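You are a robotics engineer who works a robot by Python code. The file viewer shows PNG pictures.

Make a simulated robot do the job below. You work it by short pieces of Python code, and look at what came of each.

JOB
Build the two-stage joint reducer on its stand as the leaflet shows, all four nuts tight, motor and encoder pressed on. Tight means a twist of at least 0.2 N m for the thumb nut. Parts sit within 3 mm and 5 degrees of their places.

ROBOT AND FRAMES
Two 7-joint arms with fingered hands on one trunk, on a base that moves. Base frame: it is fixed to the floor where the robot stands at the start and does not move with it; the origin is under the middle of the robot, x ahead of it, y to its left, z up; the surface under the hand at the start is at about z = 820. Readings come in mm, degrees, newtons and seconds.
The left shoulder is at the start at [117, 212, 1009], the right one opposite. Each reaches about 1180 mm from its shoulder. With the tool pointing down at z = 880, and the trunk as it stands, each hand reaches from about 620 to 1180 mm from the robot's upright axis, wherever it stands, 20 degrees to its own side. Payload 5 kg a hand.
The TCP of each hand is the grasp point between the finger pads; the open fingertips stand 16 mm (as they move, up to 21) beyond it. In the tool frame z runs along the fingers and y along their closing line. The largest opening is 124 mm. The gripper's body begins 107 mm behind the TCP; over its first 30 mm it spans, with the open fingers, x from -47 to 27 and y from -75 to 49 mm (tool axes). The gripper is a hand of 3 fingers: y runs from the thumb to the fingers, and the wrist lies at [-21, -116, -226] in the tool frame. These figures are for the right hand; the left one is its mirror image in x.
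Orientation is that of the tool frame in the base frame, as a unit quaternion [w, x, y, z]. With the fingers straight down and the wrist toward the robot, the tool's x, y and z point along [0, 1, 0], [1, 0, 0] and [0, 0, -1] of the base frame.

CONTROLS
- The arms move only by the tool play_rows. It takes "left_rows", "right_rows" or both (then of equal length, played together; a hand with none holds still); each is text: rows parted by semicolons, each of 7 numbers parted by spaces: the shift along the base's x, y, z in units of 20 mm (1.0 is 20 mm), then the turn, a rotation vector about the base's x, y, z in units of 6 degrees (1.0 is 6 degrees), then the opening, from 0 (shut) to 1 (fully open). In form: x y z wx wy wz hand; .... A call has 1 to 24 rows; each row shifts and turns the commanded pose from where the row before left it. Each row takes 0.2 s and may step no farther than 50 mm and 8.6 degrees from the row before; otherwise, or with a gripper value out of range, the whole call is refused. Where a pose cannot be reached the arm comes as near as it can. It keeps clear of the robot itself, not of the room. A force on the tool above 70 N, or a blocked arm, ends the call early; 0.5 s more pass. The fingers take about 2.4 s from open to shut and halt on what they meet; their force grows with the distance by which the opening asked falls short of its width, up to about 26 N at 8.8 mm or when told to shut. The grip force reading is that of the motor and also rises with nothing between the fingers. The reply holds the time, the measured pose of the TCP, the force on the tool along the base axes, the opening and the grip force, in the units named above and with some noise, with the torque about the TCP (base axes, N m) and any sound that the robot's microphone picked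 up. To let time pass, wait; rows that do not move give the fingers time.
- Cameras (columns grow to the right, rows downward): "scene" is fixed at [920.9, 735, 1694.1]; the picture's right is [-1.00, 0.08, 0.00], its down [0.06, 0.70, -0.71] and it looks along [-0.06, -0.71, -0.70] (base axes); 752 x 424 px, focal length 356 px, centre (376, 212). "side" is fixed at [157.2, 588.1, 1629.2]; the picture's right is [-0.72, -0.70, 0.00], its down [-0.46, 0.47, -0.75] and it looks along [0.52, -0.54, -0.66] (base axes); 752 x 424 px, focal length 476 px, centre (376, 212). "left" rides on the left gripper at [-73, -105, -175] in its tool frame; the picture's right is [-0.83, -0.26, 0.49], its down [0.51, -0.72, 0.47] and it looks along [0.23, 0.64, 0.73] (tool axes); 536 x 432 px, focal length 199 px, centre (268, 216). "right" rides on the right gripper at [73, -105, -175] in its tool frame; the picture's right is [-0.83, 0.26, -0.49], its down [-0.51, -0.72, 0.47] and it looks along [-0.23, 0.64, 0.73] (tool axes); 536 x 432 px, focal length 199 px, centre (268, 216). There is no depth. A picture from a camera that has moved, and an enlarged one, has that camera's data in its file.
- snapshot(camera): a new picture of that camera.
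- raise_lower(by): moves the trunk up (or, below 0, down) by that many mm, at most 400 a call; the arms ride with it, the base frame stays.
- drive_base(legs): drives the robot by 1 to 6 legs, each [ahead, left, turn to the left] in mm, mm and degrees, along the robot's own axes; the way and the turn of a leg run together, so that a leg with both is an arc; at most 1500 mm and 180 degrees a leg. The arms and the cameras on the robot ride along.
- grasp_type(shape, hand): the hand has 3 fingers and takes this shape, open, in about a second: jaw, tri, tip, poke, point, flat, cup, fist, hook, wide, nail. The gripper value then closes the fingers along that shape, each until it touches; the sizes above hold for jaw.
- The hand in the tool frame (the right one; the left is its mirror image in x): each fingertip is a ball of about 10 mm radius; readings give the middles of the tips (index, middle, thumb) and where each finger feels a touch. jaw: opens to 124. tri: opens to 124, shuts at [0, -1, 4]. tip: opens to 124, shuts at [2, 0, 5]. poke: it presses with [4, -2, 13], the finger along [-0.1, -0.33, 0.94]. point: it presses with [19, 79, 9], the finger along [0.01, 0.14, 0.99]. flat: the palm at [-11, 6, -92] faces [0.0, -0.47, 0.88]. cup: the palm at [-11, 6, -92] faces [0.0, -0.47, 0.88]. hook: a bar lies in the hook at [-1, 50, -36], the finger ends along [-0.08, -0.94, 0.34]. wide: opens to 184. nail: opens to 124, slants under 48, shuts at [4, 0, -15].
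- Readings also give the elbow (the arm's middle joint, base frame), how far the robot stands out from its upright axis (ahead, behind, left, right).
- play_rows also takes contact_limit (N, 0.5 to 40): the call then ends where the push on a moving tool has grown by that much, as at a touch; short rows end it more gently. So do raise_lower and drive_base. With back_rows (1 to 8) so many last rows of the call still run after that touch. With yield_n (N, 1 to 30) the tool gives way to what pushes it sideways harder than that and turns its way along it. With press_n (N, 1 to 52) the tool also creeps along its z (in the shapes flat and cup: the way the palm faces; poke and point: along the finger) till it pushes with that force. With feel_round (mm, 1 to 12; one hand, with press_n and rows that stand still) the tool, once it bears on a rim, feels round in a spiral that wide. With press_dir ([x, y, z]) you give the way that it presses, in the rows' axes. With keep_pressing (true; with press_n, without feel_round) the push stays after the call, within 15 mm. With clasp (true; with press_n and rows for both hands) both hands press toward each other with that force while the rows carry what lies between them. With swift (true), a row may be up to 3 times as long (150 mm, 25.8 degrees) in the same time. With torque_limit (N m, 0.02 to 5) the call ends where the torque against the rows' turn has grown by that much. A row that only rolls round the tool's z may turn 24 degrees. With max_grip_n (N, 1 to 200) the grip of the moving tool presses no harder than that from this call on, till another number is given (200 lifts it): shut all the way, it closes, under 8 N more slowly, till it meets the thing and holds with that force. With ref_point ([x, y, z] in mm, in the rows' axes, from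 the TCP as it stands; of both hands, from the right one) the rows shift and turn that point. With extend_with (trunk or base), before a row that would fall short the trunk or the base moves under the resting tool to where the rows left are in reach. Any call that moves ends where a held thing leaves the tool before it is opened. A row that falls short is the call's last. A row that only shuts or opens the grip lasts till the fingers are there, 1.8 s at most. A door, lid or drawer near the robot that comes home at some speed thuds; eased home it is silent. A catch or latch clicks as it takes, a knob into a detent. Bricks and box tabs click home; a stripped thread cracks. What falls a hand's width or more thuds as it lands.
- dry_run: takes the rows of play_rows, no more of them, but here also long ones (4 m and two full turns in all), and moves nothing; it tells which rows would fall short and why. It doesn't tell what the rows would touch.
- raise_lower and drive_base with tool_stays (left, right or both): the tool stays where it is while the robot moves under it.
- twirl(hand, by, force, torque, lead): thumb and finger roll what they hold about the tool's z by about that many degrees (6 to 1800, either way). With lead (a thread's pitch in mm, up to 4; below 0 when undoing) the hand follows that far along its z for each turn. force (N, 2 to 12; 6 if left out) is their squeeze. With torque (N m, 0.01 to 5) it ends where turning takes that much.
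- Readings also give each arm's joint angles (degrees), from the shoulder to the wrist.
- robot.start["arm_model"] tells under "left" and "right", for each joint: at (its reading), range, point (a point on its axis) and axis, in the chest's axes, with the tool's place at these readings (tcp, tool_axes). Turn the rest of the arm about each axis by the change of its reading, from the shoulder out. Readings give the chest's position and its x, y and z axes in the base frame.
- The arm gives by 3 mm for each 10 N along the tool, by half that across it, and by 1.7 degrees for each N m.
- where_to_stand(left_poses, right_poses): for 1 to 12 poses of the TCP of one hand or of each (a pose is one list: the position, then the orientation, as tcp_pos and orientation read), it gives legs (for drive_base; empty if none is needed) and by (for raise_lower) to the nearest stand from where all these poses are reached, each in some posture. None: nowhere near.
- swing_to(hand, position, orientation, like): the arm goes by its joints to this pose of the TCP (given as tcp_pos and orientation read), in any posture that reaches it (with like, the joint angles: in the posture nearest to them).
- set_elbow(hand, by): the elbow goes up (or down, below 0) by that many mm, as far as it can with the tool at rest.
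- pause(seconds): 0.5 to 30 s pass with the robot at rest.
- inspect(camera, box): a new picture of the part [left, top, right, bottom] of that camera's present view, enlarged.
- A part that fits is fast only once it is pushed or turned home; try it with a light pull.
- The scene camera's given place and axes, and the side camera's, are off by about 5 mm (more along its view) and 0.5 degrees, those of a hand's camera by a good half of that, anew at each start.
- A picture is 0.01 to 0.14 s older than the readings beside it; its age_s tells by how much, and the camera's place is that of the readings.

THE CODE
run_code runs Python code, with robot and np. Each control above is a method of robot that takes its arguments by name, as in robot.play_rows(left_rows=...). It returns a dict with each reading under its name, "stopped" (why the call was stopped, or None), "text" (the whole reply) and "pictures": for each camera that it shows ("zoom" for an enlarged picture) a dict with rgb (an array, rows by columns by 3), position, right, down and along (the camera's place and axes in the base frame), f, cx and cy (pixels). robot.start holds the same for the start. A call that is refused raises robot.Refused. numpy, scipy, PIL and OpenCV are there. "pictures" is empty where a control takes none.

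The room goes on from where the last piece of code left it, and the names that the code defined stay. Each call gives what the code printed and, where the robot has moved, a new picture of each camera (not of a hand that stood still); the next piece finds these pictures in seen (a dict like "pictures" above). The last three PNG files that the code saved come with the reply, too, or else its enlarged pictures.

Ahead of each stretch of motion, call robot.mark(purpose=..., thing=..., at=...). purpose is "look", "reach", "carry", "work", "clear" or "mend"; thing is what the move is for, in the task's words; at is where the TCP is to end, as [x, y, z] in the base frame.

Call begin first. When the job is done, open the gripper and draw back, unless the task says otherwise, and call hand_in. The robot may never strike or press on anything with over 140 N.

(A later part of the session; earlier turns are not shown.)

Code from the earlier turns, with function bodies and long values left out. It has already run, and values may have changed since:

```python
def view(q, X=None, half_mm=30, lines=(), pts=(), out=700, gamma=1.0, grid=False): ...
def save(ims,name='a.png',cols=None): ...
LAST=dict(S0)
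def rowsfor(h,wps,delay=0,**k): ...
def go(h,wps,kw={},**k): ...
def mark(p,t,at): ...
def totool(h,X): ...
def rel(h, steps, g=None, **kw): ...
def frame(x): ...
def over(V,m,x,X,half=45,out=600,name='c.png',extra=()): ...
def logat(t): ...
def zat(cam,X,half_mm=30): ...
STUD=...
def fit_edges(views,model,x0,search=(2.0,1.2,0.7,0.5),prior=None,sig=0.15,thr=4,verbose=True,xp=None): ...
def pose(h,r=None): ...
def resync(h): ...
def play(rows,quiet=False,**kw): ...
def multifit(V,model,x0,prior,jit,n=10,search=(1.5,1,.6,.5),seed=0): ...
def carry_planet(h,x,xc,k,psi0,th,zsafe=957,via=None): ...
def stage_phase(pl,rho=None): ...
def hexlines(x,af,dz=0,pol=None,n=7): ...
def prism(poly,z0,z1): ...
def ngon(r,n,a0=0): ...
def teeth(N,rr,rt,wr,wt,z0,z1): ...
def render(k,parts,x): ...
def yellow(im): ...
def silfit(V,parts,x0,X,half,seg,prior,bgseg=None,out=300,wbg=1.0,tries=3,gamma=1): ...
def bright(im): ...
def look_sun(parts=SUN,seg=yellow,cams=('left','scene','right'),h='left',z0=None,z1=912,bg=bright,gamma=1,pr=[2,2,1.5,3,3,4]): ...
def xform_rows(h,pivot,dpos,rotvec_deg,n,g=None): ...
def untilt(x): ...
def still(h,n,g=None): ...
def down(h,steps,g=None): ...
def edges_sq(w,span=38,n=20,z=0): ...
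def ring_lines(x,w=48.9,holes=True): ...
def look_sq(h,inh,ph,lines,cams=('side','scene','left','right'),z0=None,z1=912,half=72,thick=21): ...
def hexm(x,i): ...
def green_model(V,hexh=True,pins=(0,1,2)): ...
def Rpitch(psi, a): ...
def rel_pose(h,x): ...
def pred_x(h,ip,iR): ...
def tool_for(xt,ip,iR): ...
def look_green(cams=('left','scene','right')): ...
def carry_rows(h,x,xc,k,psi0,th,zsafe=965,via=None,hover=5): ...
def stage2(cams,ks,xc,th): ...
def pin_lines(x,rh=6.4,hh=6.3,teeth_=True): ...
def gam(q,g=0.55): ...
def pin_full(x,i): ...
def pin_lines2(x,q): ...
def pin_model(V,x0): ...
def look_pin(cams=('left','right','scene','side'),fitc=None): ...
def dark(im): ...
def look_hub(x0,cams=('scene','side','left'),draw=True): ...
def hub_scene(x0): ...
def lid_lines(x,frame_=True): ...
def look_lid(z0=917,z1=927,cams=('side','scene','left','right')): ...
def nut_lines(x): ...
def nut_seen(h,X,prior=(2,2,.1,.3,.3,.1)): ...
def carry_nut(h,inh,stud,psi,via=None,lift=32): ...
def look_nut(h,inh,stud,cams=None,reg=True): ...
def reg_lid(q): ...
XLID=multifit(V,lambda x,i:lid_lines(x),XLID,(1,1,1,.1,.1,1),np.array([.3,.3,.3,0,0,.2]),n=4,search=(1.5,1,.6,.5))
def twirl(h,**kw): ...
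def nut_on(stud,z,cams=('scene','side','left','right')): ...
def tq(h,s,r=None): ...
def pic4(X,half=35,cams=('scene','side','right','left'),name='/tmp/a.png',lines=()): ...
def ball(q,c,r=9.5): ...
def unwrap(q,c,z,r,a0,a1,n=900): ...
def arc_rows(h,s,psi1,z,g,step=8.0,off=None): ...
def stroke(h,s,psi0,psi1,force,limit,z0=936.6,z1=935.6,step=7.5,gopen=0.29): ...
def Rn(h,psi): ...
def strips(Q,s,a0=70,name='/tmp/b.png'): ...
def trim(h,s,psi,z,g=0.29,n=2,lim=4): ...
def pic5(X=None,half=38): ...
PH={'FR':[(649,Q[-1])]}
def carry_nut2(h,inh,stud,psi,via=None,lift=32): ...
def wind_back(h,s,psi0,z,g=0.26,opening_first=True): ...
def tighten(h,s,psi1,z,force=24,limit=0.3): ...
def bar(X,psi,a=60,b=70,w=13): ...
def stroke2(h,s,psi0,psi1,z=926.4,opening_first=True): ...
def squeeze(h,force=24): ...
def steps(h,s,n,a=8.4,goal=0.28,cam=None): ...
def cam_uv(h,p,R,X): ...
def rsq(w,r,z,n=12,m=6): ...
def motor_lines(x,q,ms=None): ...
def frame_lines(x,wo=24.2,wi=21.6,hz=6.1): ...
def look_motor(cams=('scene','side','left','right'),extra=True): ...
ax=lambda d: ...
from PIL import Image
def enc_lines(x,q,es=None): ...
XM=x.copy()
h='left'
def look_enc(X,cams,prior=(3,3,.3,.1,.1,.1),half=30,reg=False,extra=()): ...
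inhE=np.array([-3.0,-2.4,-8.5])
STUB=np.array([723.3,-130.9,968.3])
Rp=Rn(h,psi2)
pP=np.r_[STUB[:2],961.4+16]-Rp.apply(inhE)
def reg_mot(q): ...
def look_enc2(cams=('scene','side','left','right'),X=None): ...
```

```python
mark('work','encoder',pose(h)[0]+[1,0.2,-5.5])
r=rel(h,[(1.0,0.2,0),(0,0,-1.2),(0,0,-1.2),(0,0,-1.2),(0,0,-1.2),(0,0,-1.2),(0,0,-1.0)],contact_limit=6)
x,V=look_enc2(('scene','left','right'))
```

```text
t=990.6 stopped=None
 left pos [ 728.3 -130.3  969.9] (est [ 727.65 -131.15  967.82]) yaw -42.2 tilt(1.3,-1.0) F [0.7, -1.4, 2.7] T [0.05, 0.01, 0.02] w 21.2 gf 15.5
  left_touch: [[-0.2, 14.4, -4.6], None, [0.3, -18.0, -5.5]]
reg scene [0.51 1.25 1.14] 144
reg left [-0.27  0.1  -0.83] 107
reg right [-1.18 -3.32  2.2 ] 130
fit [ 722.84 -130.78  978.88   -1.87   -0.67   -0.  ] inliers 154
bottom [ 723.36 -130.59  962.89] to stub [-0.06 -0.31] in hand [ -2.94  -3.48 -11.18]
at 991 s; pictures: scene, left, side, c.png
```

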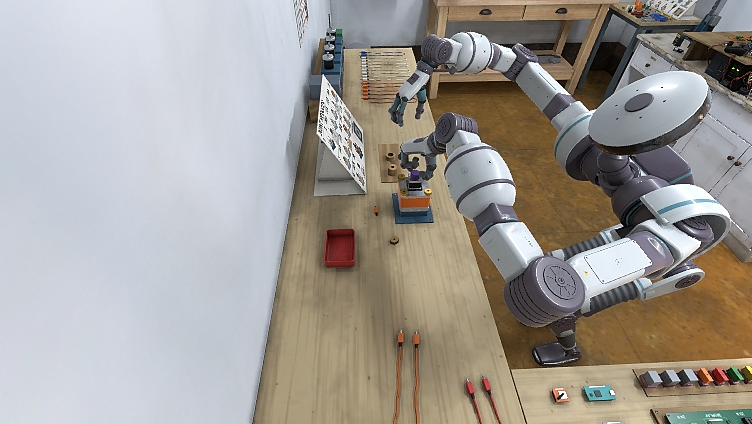

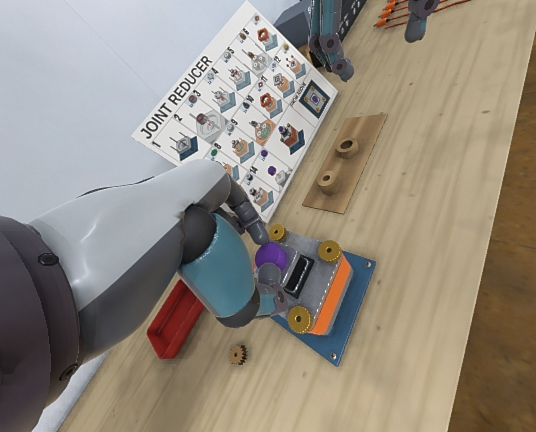

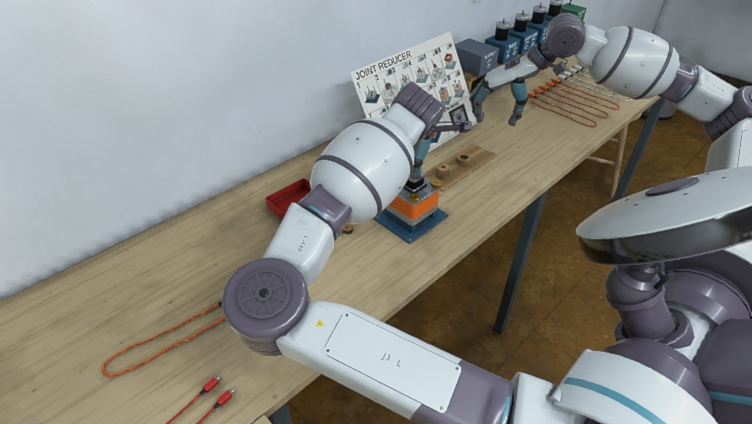

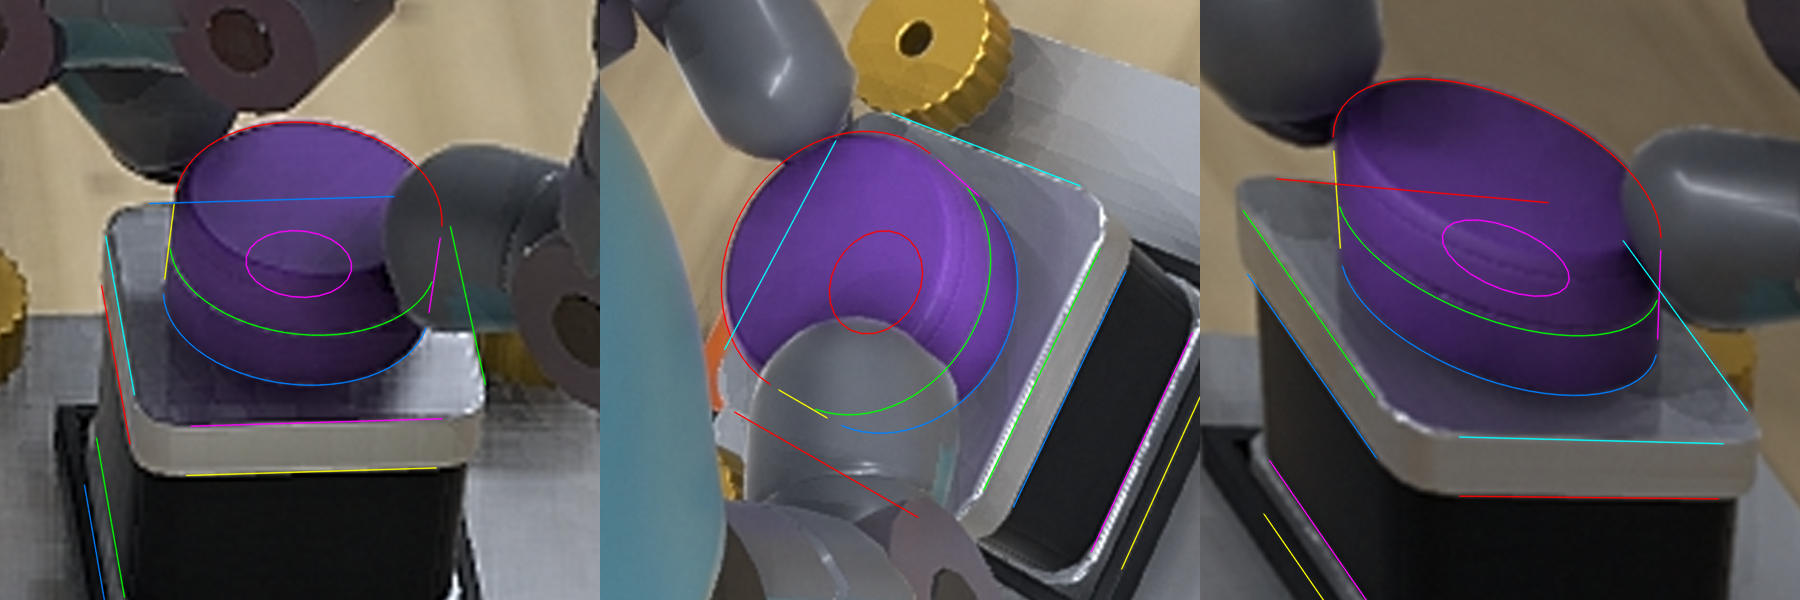

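```python
r=play({h:still(h,8)},press_n=17,max_grip_n=22)
print(LAST[h+'_fingertips'])
x,V=look_enc2(('scene','left','right'),X=np.r_[STUB[:2],977.8])
```

```text
t=992.5 stopped=None
 left pos [ 727.8 -131.   968.7] (est [ 727.7  -131.09  968.7 ]) yaw -42.3 tilt(1.7,-1.1) F [0.3, 1.0, 16.9] T [0.03, -0.01, 0.02] w 22.0 gf 22.0
  left_mean force: [1.09, 0.38, 13.95]
  left_touch: [[0.4, 14.6, -5.3], None, [0.1, -17.0, -5.7]]
  heard: snap
[[-4.6, 21.0, -14.3], [12.8, -3.4, -70.6], [-1.9, -24.2, -16.5]]
reg scene [0.65 1.89 1.73] 156
reg left [-0.76  0.18 -1.31] 108
reg right [-1.54 -2.05  2.2 ] 130
fit [ 723.51 -130.9   977.7     0.14   -0.68   -0.  ] inliers 153
bottom [ 723.47 -130.71  961.7 ] to stub [-0.17 -0.19] in hand [-2.64 -2.94 -9.11]
at 992 s; pictures: scene, side, c.png
```

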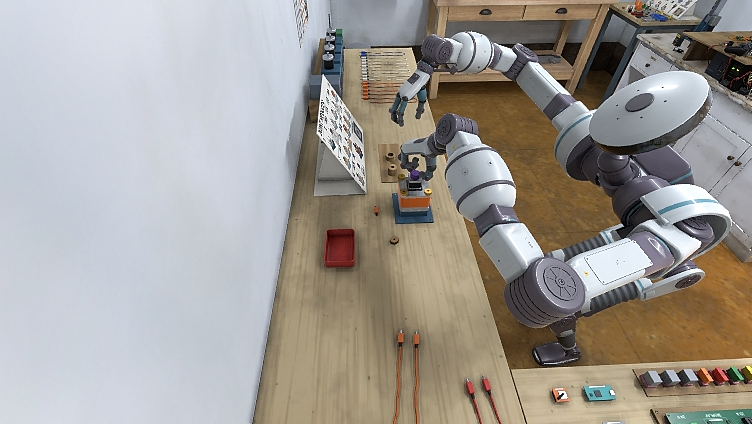

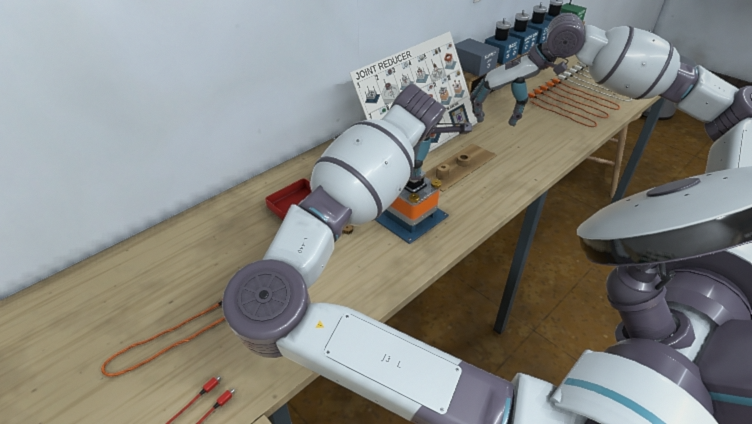

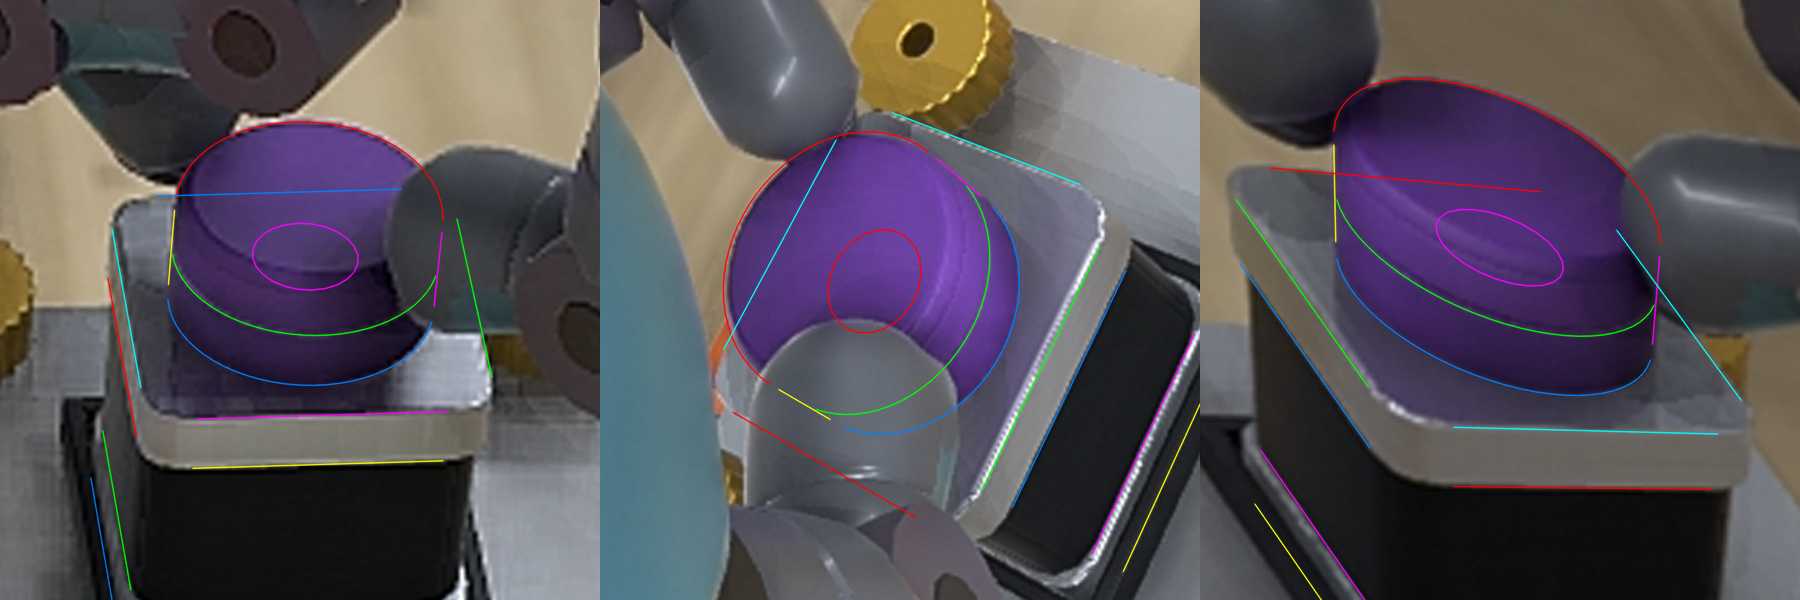

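```python
mark('work','encoder',pose(h)[0]+[0,0,1])
r=rel(h,[(0,0,3),(0,0,3),(0,0,1.5),(0,0,0),(0,0,0),(0,0,0)])
fz=r['left_mean force'][2]
if fz>-2.5 and not r['stopped']:
    d=float(np.clip((fz+3.5)/2.6,0.8,3.5)); print('d',d)
    r=rel(h,[(0,0,d/2),(0,0,d/2),(0,0,0),(0,0,0),(0,0,0)])
x,V=look_enc2(('scene','left','right'),X=np.r_[STUB[:2],977.8])
```

```text
t=993.7 stopped=None
 left pos [ 728.  -131.   969.1] (est [ 728.  -131.   969.1]) yaw -42.4 tilt(1.3,-1.0) F [-2.3, 0.2, 3.7] T [0.01, 0.02, 0.02] w 21.5 gf 21.8
  left_mean force: [-1.64, 0.23, 4.3]
  left_touch: [[0.1, 13.8, -5.0], None, [-0.4, -17.3, -5.2]]
d 3.0
t=994.8 stopped=None
 left pos [ 728.  -130.3  970.9] (est [ 728.   -130.75  971.68]) yaw -42.6 tilt(1.3,-0.9) F [-3.1, 0.9, -2.0] T [0.03, 0.02, -0.01] w 20.7 gf 21.8
  left_mean force: [-2.91, 0.21, -1.77]
  left_touch: [[0.3, 13.6, -4.9], None, [0.5, -17.7, -4.8]]
reg scene [0.66 2.   1.81] 148
reg left [-0.04 -0.52 -1.78] 116
reg right [-1.28 -2.12  1.62] 135
fit [ 723.54 -130.92  977.72    0.23   -0.63    0.  ] inliers 155
bottom [ 723.48 -130.75  961.72] to stub [-0.18 -0.15] in hand [-3.12 -3.   -6.14]
at 995 s; pictures: scene, side, c.png
```

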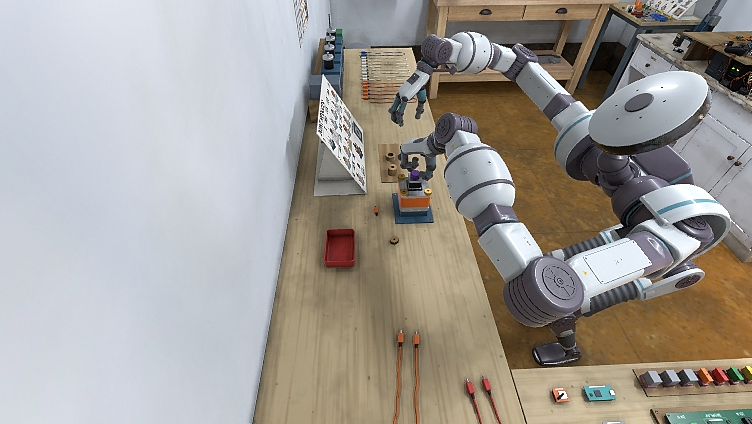

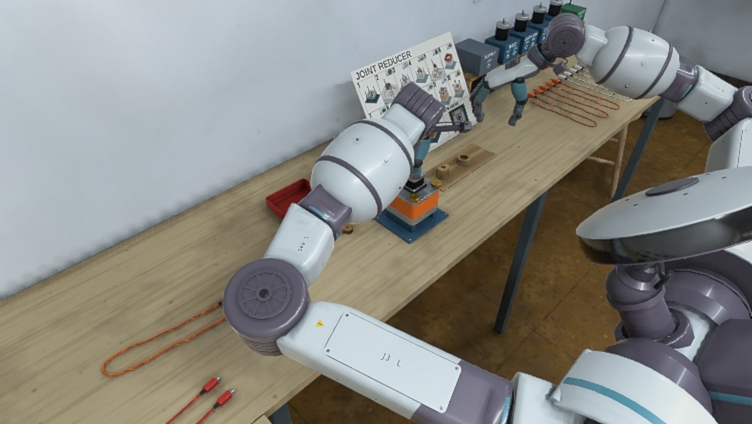

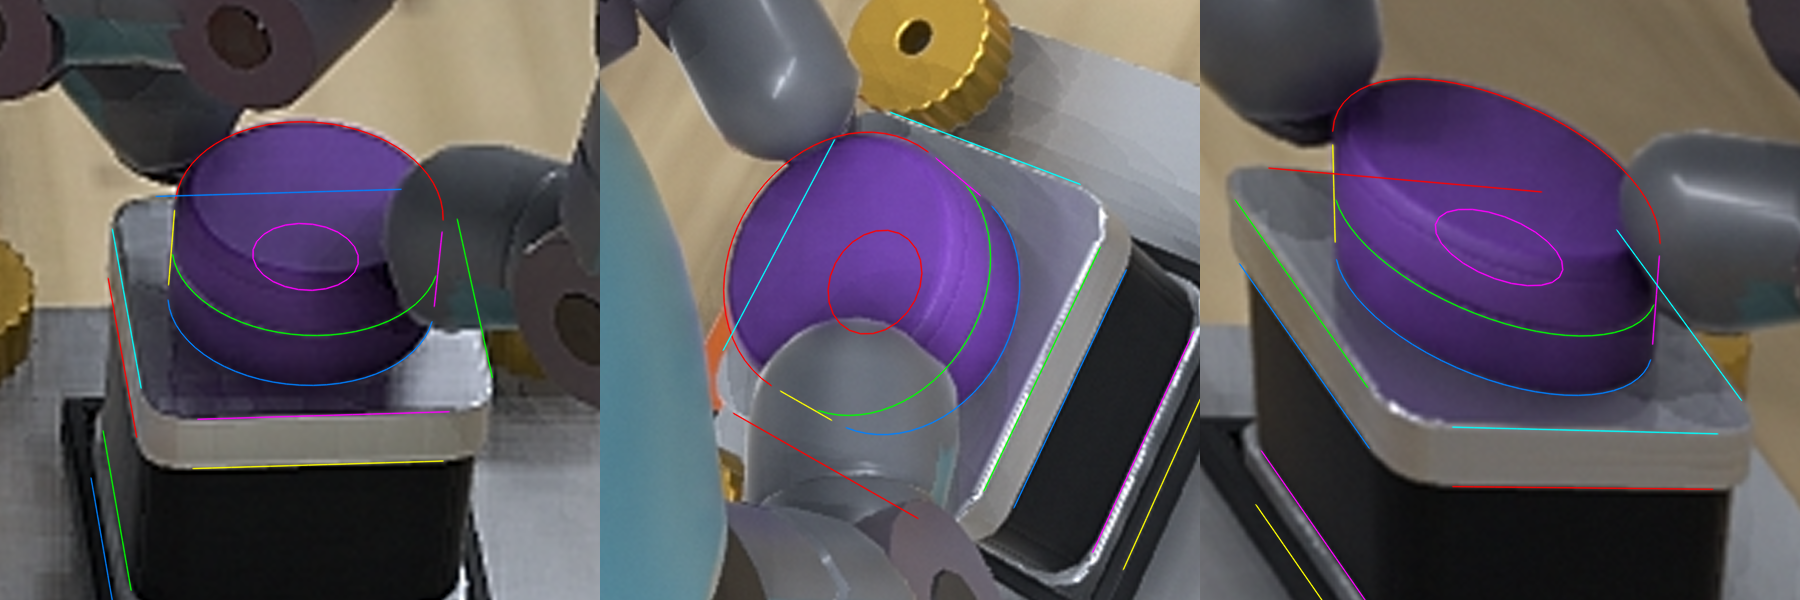

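```python
r=rel(h,[(-0.4,0,1.2),(0,0,0),(0,0,0),(0,0,0)])
x,V=look_enc2(('scene','left','right'),X=np.r_[STUB[:2],977.8])
```

```text
t=995.7 stopped=None
 left pos [ 728.  -130.3  971. ] (est [ 727.74 -130.6   972.22]) yaw -42.4 tilt(1.4,-0.9) F [-2.2, 0.8, -3.3] T [0.01, 0.06, 0.0] w 20.7 gf 22.0
  left_mean force: [-1.23, -0.02, -2.15]
  left_touch: [[-0.2, 13.8, -5.0], None, [0.2, -18.4, -5.3]]
reg scene [0.61 1.73 1.58] 149
reg left [-0.16 -0.48 -1.72] 119
reg right [-1.65 -2.16  2.14] 131
fit [ 723.46 -130.93  977.73   -0.17   -0.54    0.  ] inliers 159
bottom [ 723.5  -130.78  961.73] to stub [-0.2  -0.12] in hand [-3.11 -2.78 -5.6 ]
at 996 s; pictures: scene, side, c.png
```

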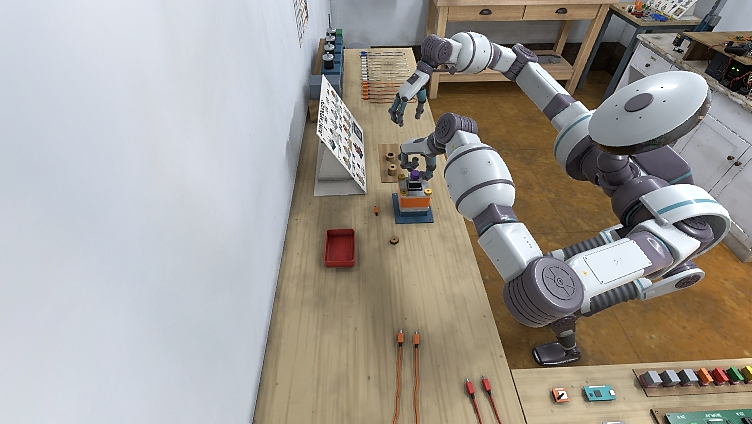

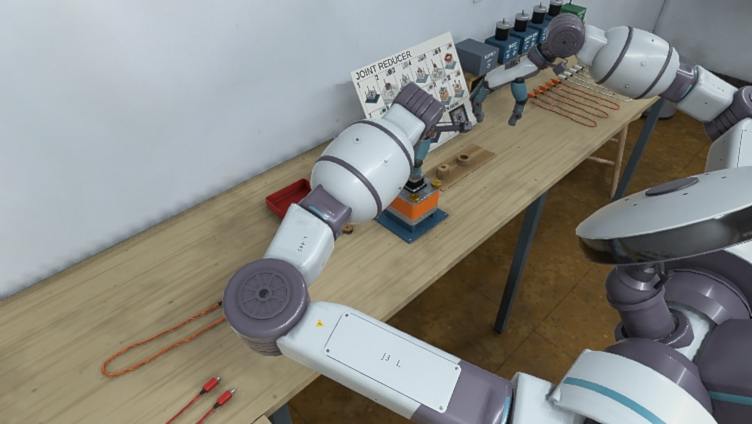

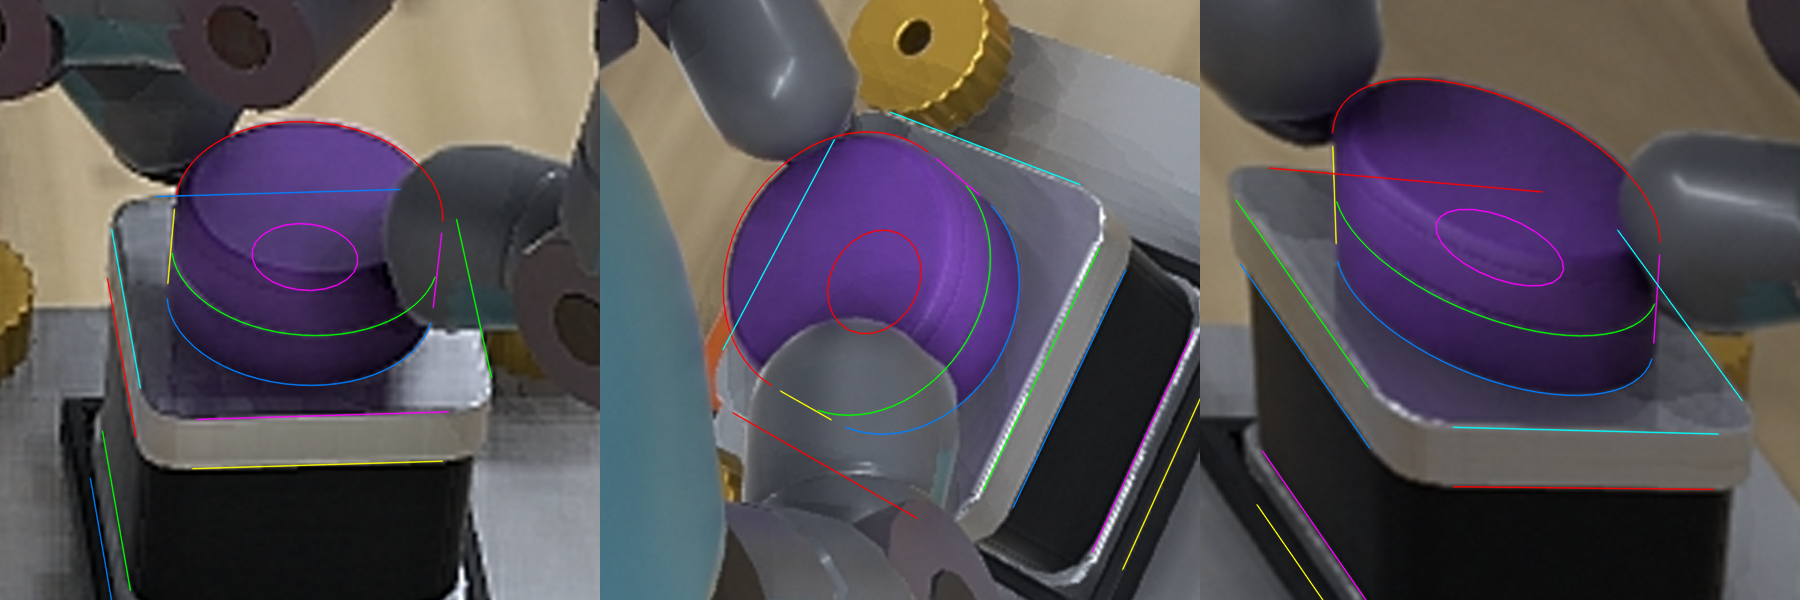

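```python
mark('clear','encoder',(735,200,1020))
r=play({h:[[0,0,-1/20,0,0,0,0.0],[0,0,0,0,0,0,0.365]]})
if not r['stopped']:
    resync(h); p,R=pose(h)
    rl=rowsfor(h,[(p+[0,0,60],None,0.365),((735,200,1020),-30,1.0)],rad=25)
    n=len(rl); rr=[[0,0,0,0,0,0,float(g)] for g in np.linspace(0.5,1.0,n+1)[1:]]
    r=play({'left':rl,'right':rr},max_grip_n=200)
X=np.r_[STUB[:2],977.8]
x,V=look_enc2(('scene','side','left','right'),X=X)
V2=[zat(c,np.r_[STUB[:2],905],110) for c in('scene','side','left','right')]
save([view(q,np.r_[STUB[:2],905],105,[],out=700) for q in V2],'/tmp/a.png',2)
```

```text
t=997.2 stopped=None
 left pos [ 728.  -130.4  971. ] (est [ 727.83 -130.53  971.14]) yaw -42.4 tilt(1.4,-1.0) F [-1.1, -0.1, -0.9] T [0.0, 0.04, 0.03] w 44.4 gf 0.1
t=1000.2 stopped=None
 left pos [ 733.9  199.4 1019.7] (est [ 734.62  199.79 1019.89]) yaw -29.8 tilt(0.1,-0.2) F [0.4, -0.4, 0.1] T [0.0, 0.02, -0.01] w 108.4 gf 0.0
 right pos [ 703.  -438.3  990.3] (est [ 703.85 -438.75  989.97]) yaw 28.2 tilt(0.3,0.2) F [-0.2, -0.1, 0.0] T [0.01, 0.0, 0.03] w 118.3 gf 0.1
reg scene [0.66 2.14 1.93] 144
reg side [-1.91  2.37  2.26] 130
reg left [0.27 0.44 0.21] 145
reg right [-1.46 -1.76  1.83] 129
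fit [ 723.4  -130.95  977.72   -0.25    0.24   -0.  ] inliers 305
bottom [ 723.47 -131.02  961.73] to stub [-0.17  0.12] in hand [-292.21  155.18   42.73]
at 1004 s; pictures: scene, right, left, side, c.png, a.png
```

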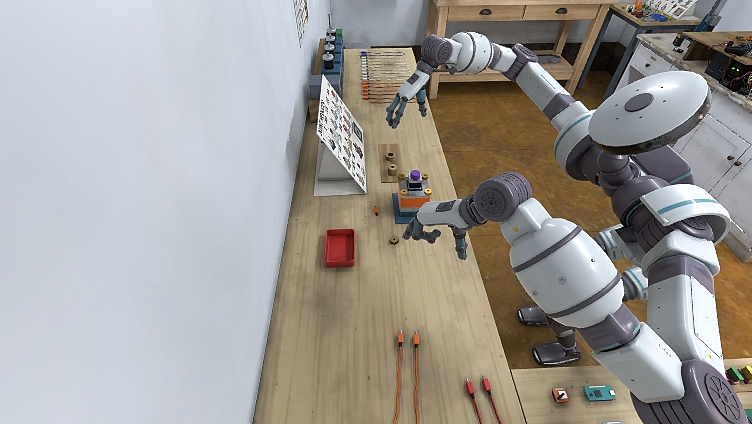

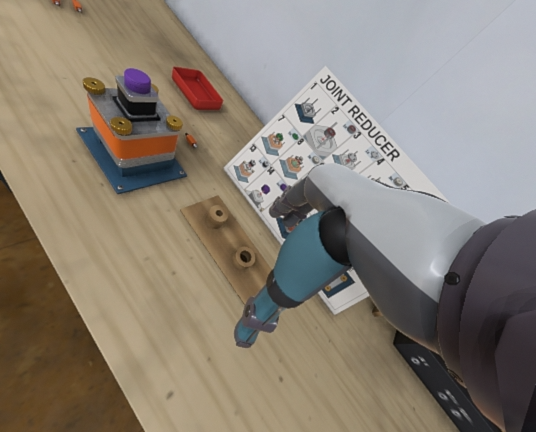

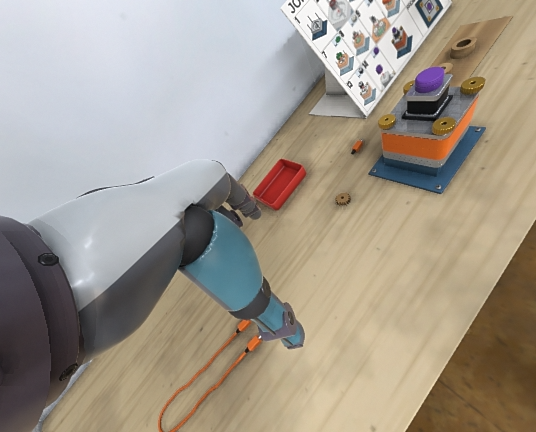

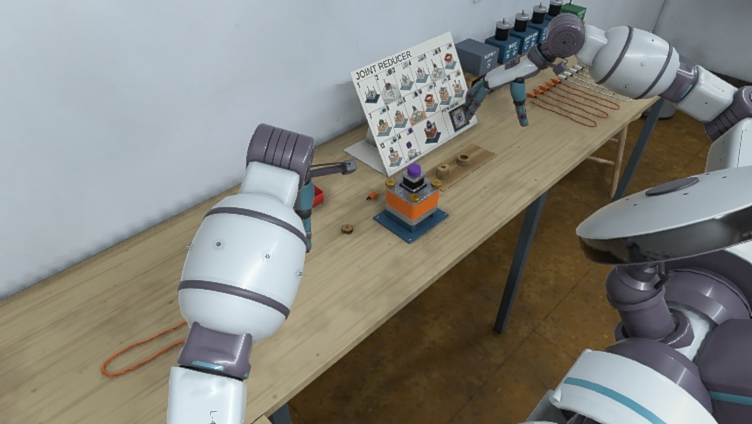

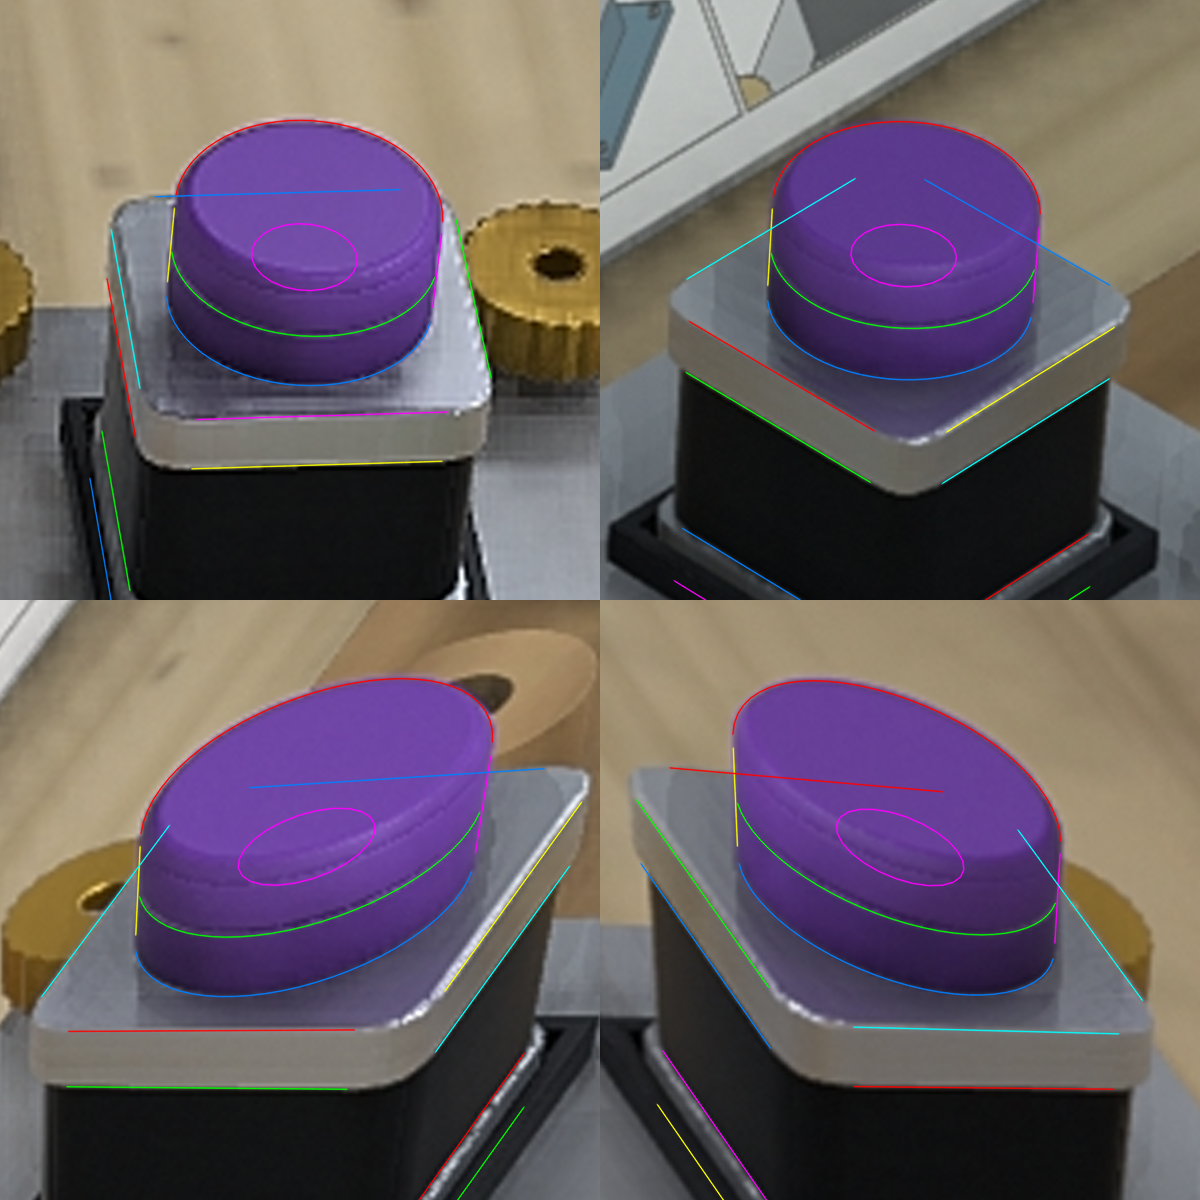

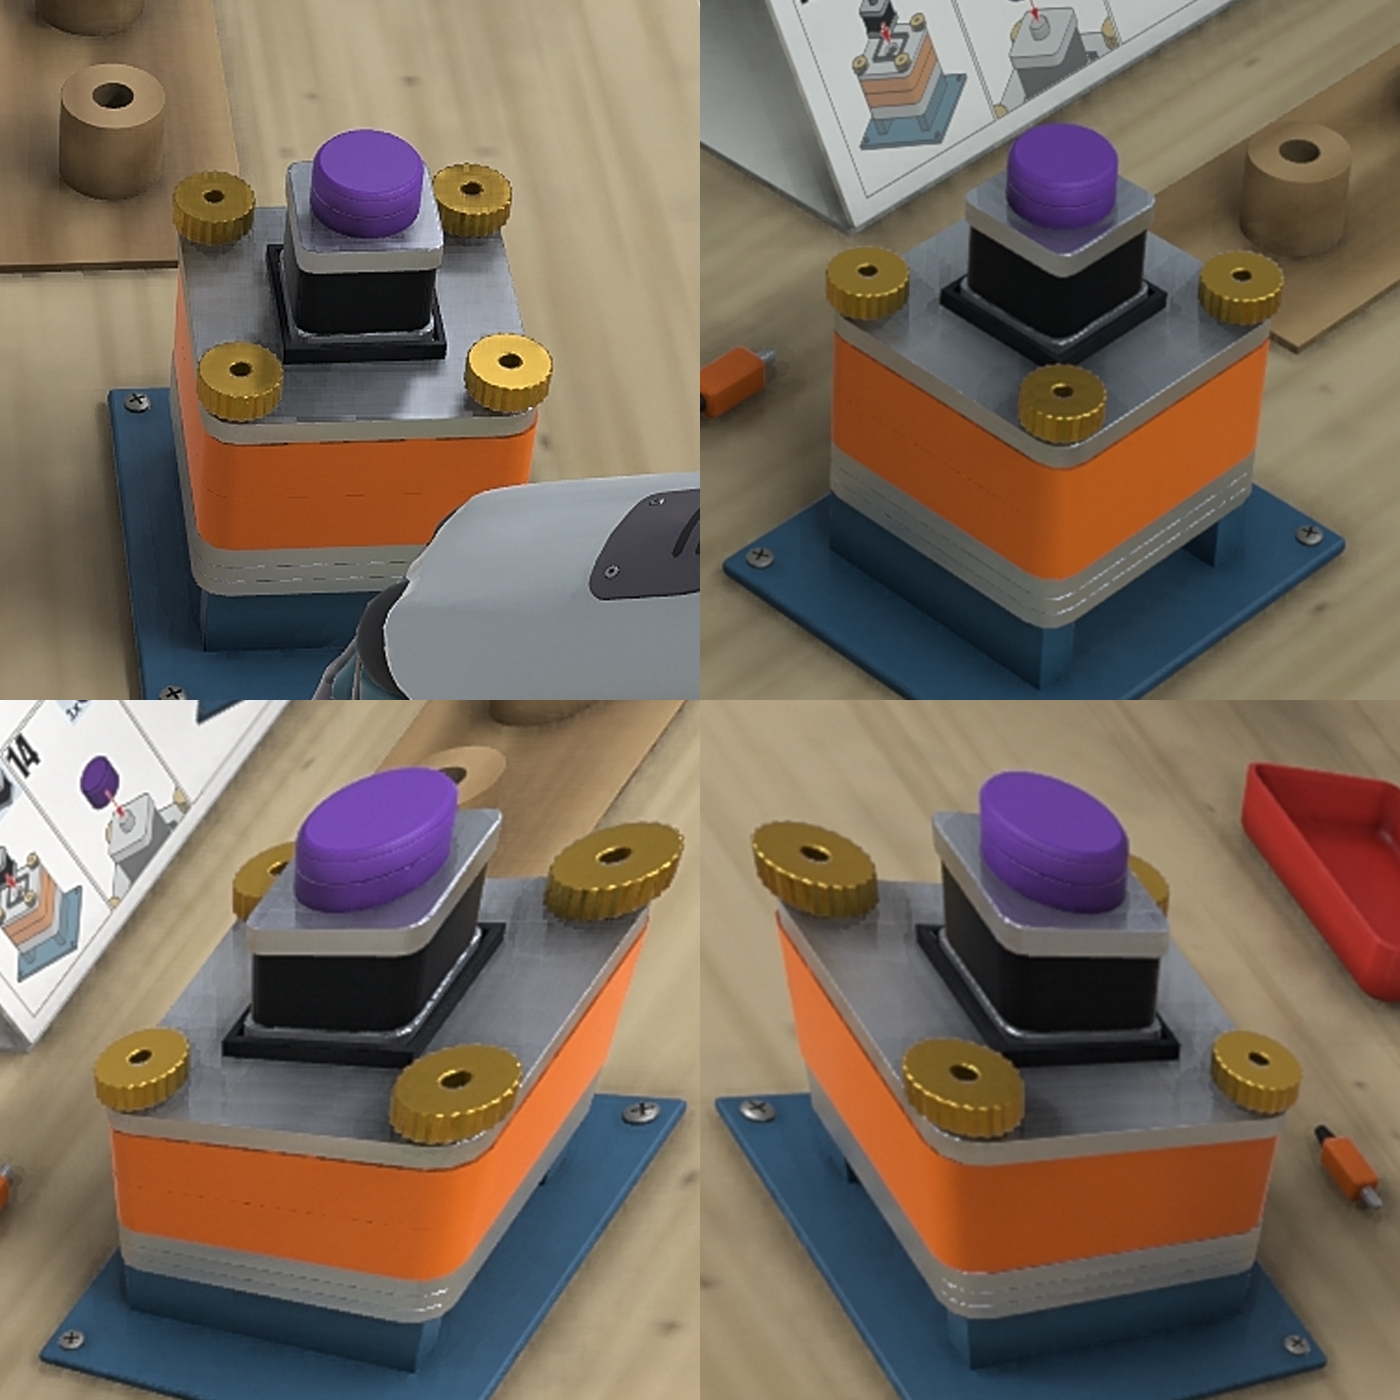

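```python
print({k:(type(v).__name__, v.get('cam') if isinstance(v,dict) else (len(v) if hasattr(v,'__len__') else None)) for k,v in PH.items()} if isinstance(PH,dict) else len(PH))
a=robot.start['pictures']['scene']['rgb']; b=robot.snapshot(camera='scene')['pictures']['scene']['rgb']
c=robot.start['pictures']['side']['rgb']; d=robot.snapshot(camera='side')['pictures']['side']['rgb']
Image.fromarray(np.vstack([np.hstack([a,b]),np.hstack([c,d])])).save('/tmp/a.png')
for k in STUD:
    cams={'FL':('scene','side','left'),'FR':('scene','right'),'NL':('scene','side','left'),'NR':('scene','side','right')}[k]
    Vn=[reg_mot(zat(c_,np.r_[(STUD[k]+STUB[:2])/2,938],75 if c_ in('left','right') else 60)) for c_ in cams]
    xn=multifit(Vn,lambda x,vi:nut_lines(x),[*STUD[k],934,0,0,0],(1,1,1.5,.2,.2,.1),np.array([.4,.4,.6,0,0,0]),n=5); print(k,xn[:3]-np.r_[STUD[k],934])
```

```text
{'FR': ('list', 2), 'NL': ('list', 2), 'FL': ('list', 2), 'NR': ('list', 2)}
reg scene [0.59 1.89 1.68] 143
reg side [-2.13  2.62  2.52] 129
reg left [ 0.46  0.14 -0.11] 160
fit [763.18 -92.54 934.05  -0.67   0.59  -0.  ] inliers 196
FL [-0.21  0.11  0.05]
reg scene [0.5  1.49 1.34] 149
reg right [-1.36 -1.44  1.65] 139
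fit [ 760.65 -171.11  933.93   -0.41   -0.08    0.  ] inliers 119
FR [-0.09 -0.5  -0.07]
reg scene [0.62 1.87 1.74] 149
reg side [-1.83  2.29  2.19] 140
reg left [ 0.55 -0.13 -0.36] 154
fit [685.5  -89.7  934.56  -0.18   0.09  -0.  ] inliers 167
NL [0.05 0.3  0.56]
reg scene [0.33 0.91 0.79] 132
reg side [-2.35  2.84  2.76] 129
reg right [-1.42 -1.7   1.79] 123
fit [ 682.45 -168.32  933.89   -0.36    0.38    0.  ] inliers 139
NR [-0.34 -0.37 -0.11]
at 1017 s; pictures: a.png
```

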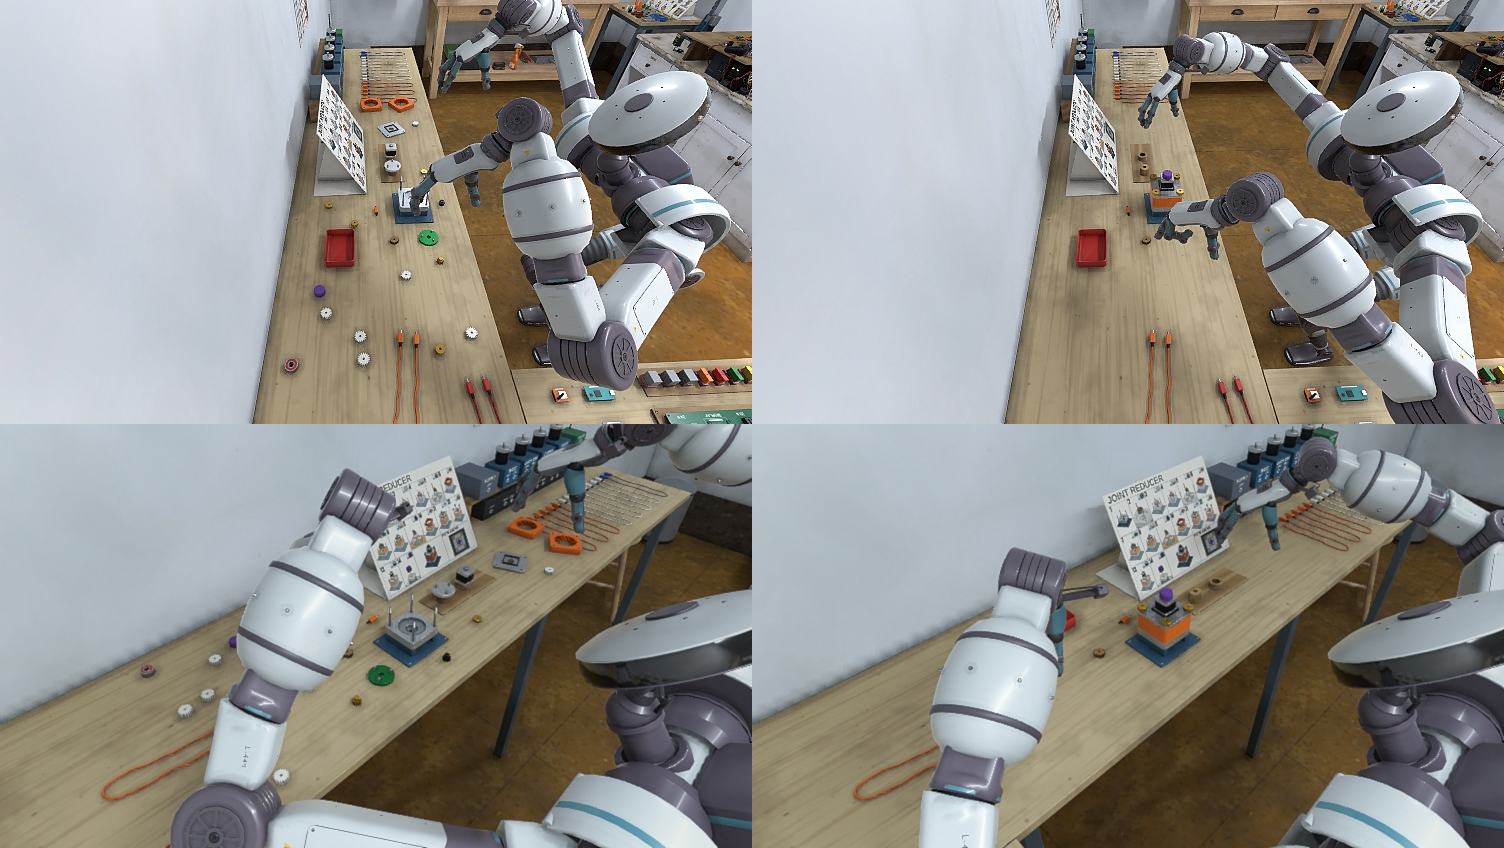

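```python
ims=[]
for k in ('FR','NL','FL','NR'):
    qs=PH[k]; print(k,[q['cam'] for q in qs])
    for q0 in qs:
        if q0['cam'] not in('scene','side'): continue
        q1=zat(q0['cam'],np.r_[STUD[k],930],30)
        a0=np.degrees(np.arctan2(*(q0['position'][:2]-STUD[k])[::-1]))-60
        zs=np.linspace(936,923,60)
        im=np.vstack([unwrap(q,STUD[k],zs,12.2,a0,a0+120,1200) for q in (q0,q1)]); im=np.clip(im*1.6,0,255).astype(np.uint8); im[:,::150]=(255,0,0)
        ims+= [im,np.full((12,1200,3),255,np.uint8)]
Image.fromarray(np.vstack(ims)).save('/tmp/b.png')
```

```text
Traceback (most recent call last):
  File "code269", line 3, in <module>
    qs=PH[k]; print(k,[q['cam'] for q in qs])
                       ~^^^^^^^
TypeError: tuple indices must be integers or slices, not str
at 1017 s; pictures: none, as the robot has not moved
```

```python
ims=[]
for k in ('FR','NL','FL','NR'):
    ent=PH[k][-1]; print(k,[type(e).__name__ for e in ent],[e for e in ent if not isinstance(e,(dict,list,tuple))][:3])
    qs=[e for e in ent if isinstance(e,dict)]+[z for e in ent if isinstance(e,(list,tuple)) for z in e if isinstance(z,dict)]
    print([q.get('cam') for q in qs])
    for q0 in qs:
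        if q0.get('cam') not in('scene','side'): continue
        q1=zat(q0['cam'],np.r_[STUD[k],930],30)
        a0=np.degrees(np.arctan2(*(q0['position'][:2]-STUD[k])[::-1]))-60
        zs=np.linspace(936,923,60)
        im=np.vstack([unwrap(q,STUD[k],zs,12.2,a0,a0+120,1200) for q in (q0,q1)]); im=np.clip(im*1.6,0,255).astype(np.uint8); im[:,::150]=(255,0,0)
        ims+= [im,np.full((12,1200,3),255,np.uint8)]
if ims: Image.fromarray(np.vstack(ims)).save('/tmp/b.png')
```

```text
FR ['float', 'dict'] [653.5]
['side']
NL ['float', 'dict'] [757.4]
['side']
FL ['float', 'dict'] [862.0]
['side']
NR ['float', 'dict'] [953.5]
['side']
at 1020 s; pictures: b.png
```

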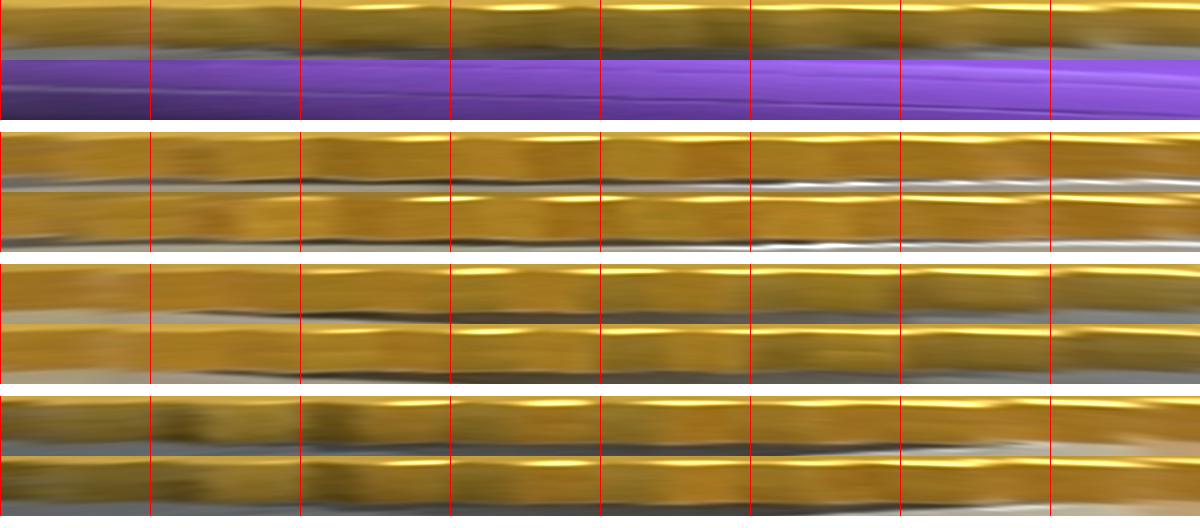

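```python
def centre(q,k):
    x=fit_edges([q],lambda x,vi:nut_lines(np.r_[x,934,0,0,0]),STUD[k],search=(1.2,.8,.5,.4),prior=[2,2],verbose=False); return x
ims=[];vs=[]
for k in ('NL','FL','NR'):
    Q=[(t,q) for t,q in PH[k]]+[('now',zat('side',np.r_[STUD[k],930],30)),('now',zat('side',np.r_[STUD[k],930],30))]
    for t,q in Q:
        c_=centre(q,k); print(k,t,q['cam'],c_-STUD[k],fit_edges.inl)
        if q['cam']!='side': continue
        a0=np.degrees(np.arctan2(*(q['position'][:2]-STUD[k])[::-1]))-60
        im=unwrap(q,c_,np.linspace(936,923,60),12.2,a0,a0+120,1200); im=np.clip(im*1.6,0,255).astype(np.uint8); im[:,::150]=(255,0,0); ims.append(im)
    ims.append(np.full((12,1200,3),255,np.uint8))
    vs+=[view(q,np.r_[STUD[k],930],17,[],out=520) for t,q in (Q[1],Q[2])]
Image.fromarray(np.vstack(ims)).save('/tmp/b.png'); save(vs,'/tmp/a.png',2)
```

```text
NL 752.0 side [ 0.54 -0.72] 47
NL 757.4 side [-0.34 -0.12] 47
NL now side [ 0.81 -0.88] 75
NL now side [ 0.8  -0.89] 74
FL 856.7 side [ 0.59 -0.37] 59
FL 862.0 side [-0.33 -0.05] 56
FL now side [-0.3  -0.06] 61
FL now side [-0.3  -0.06] 61
NR 947.3 side [ 0.62 -0.56] 33
NR 953.5 side [-0.24 -0.  ] 51
NR now side [-0.2  -0.03] 50
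NR now side [-0.2  -0.04] 48
at 1025 s; pictures: b.png, a.png
```

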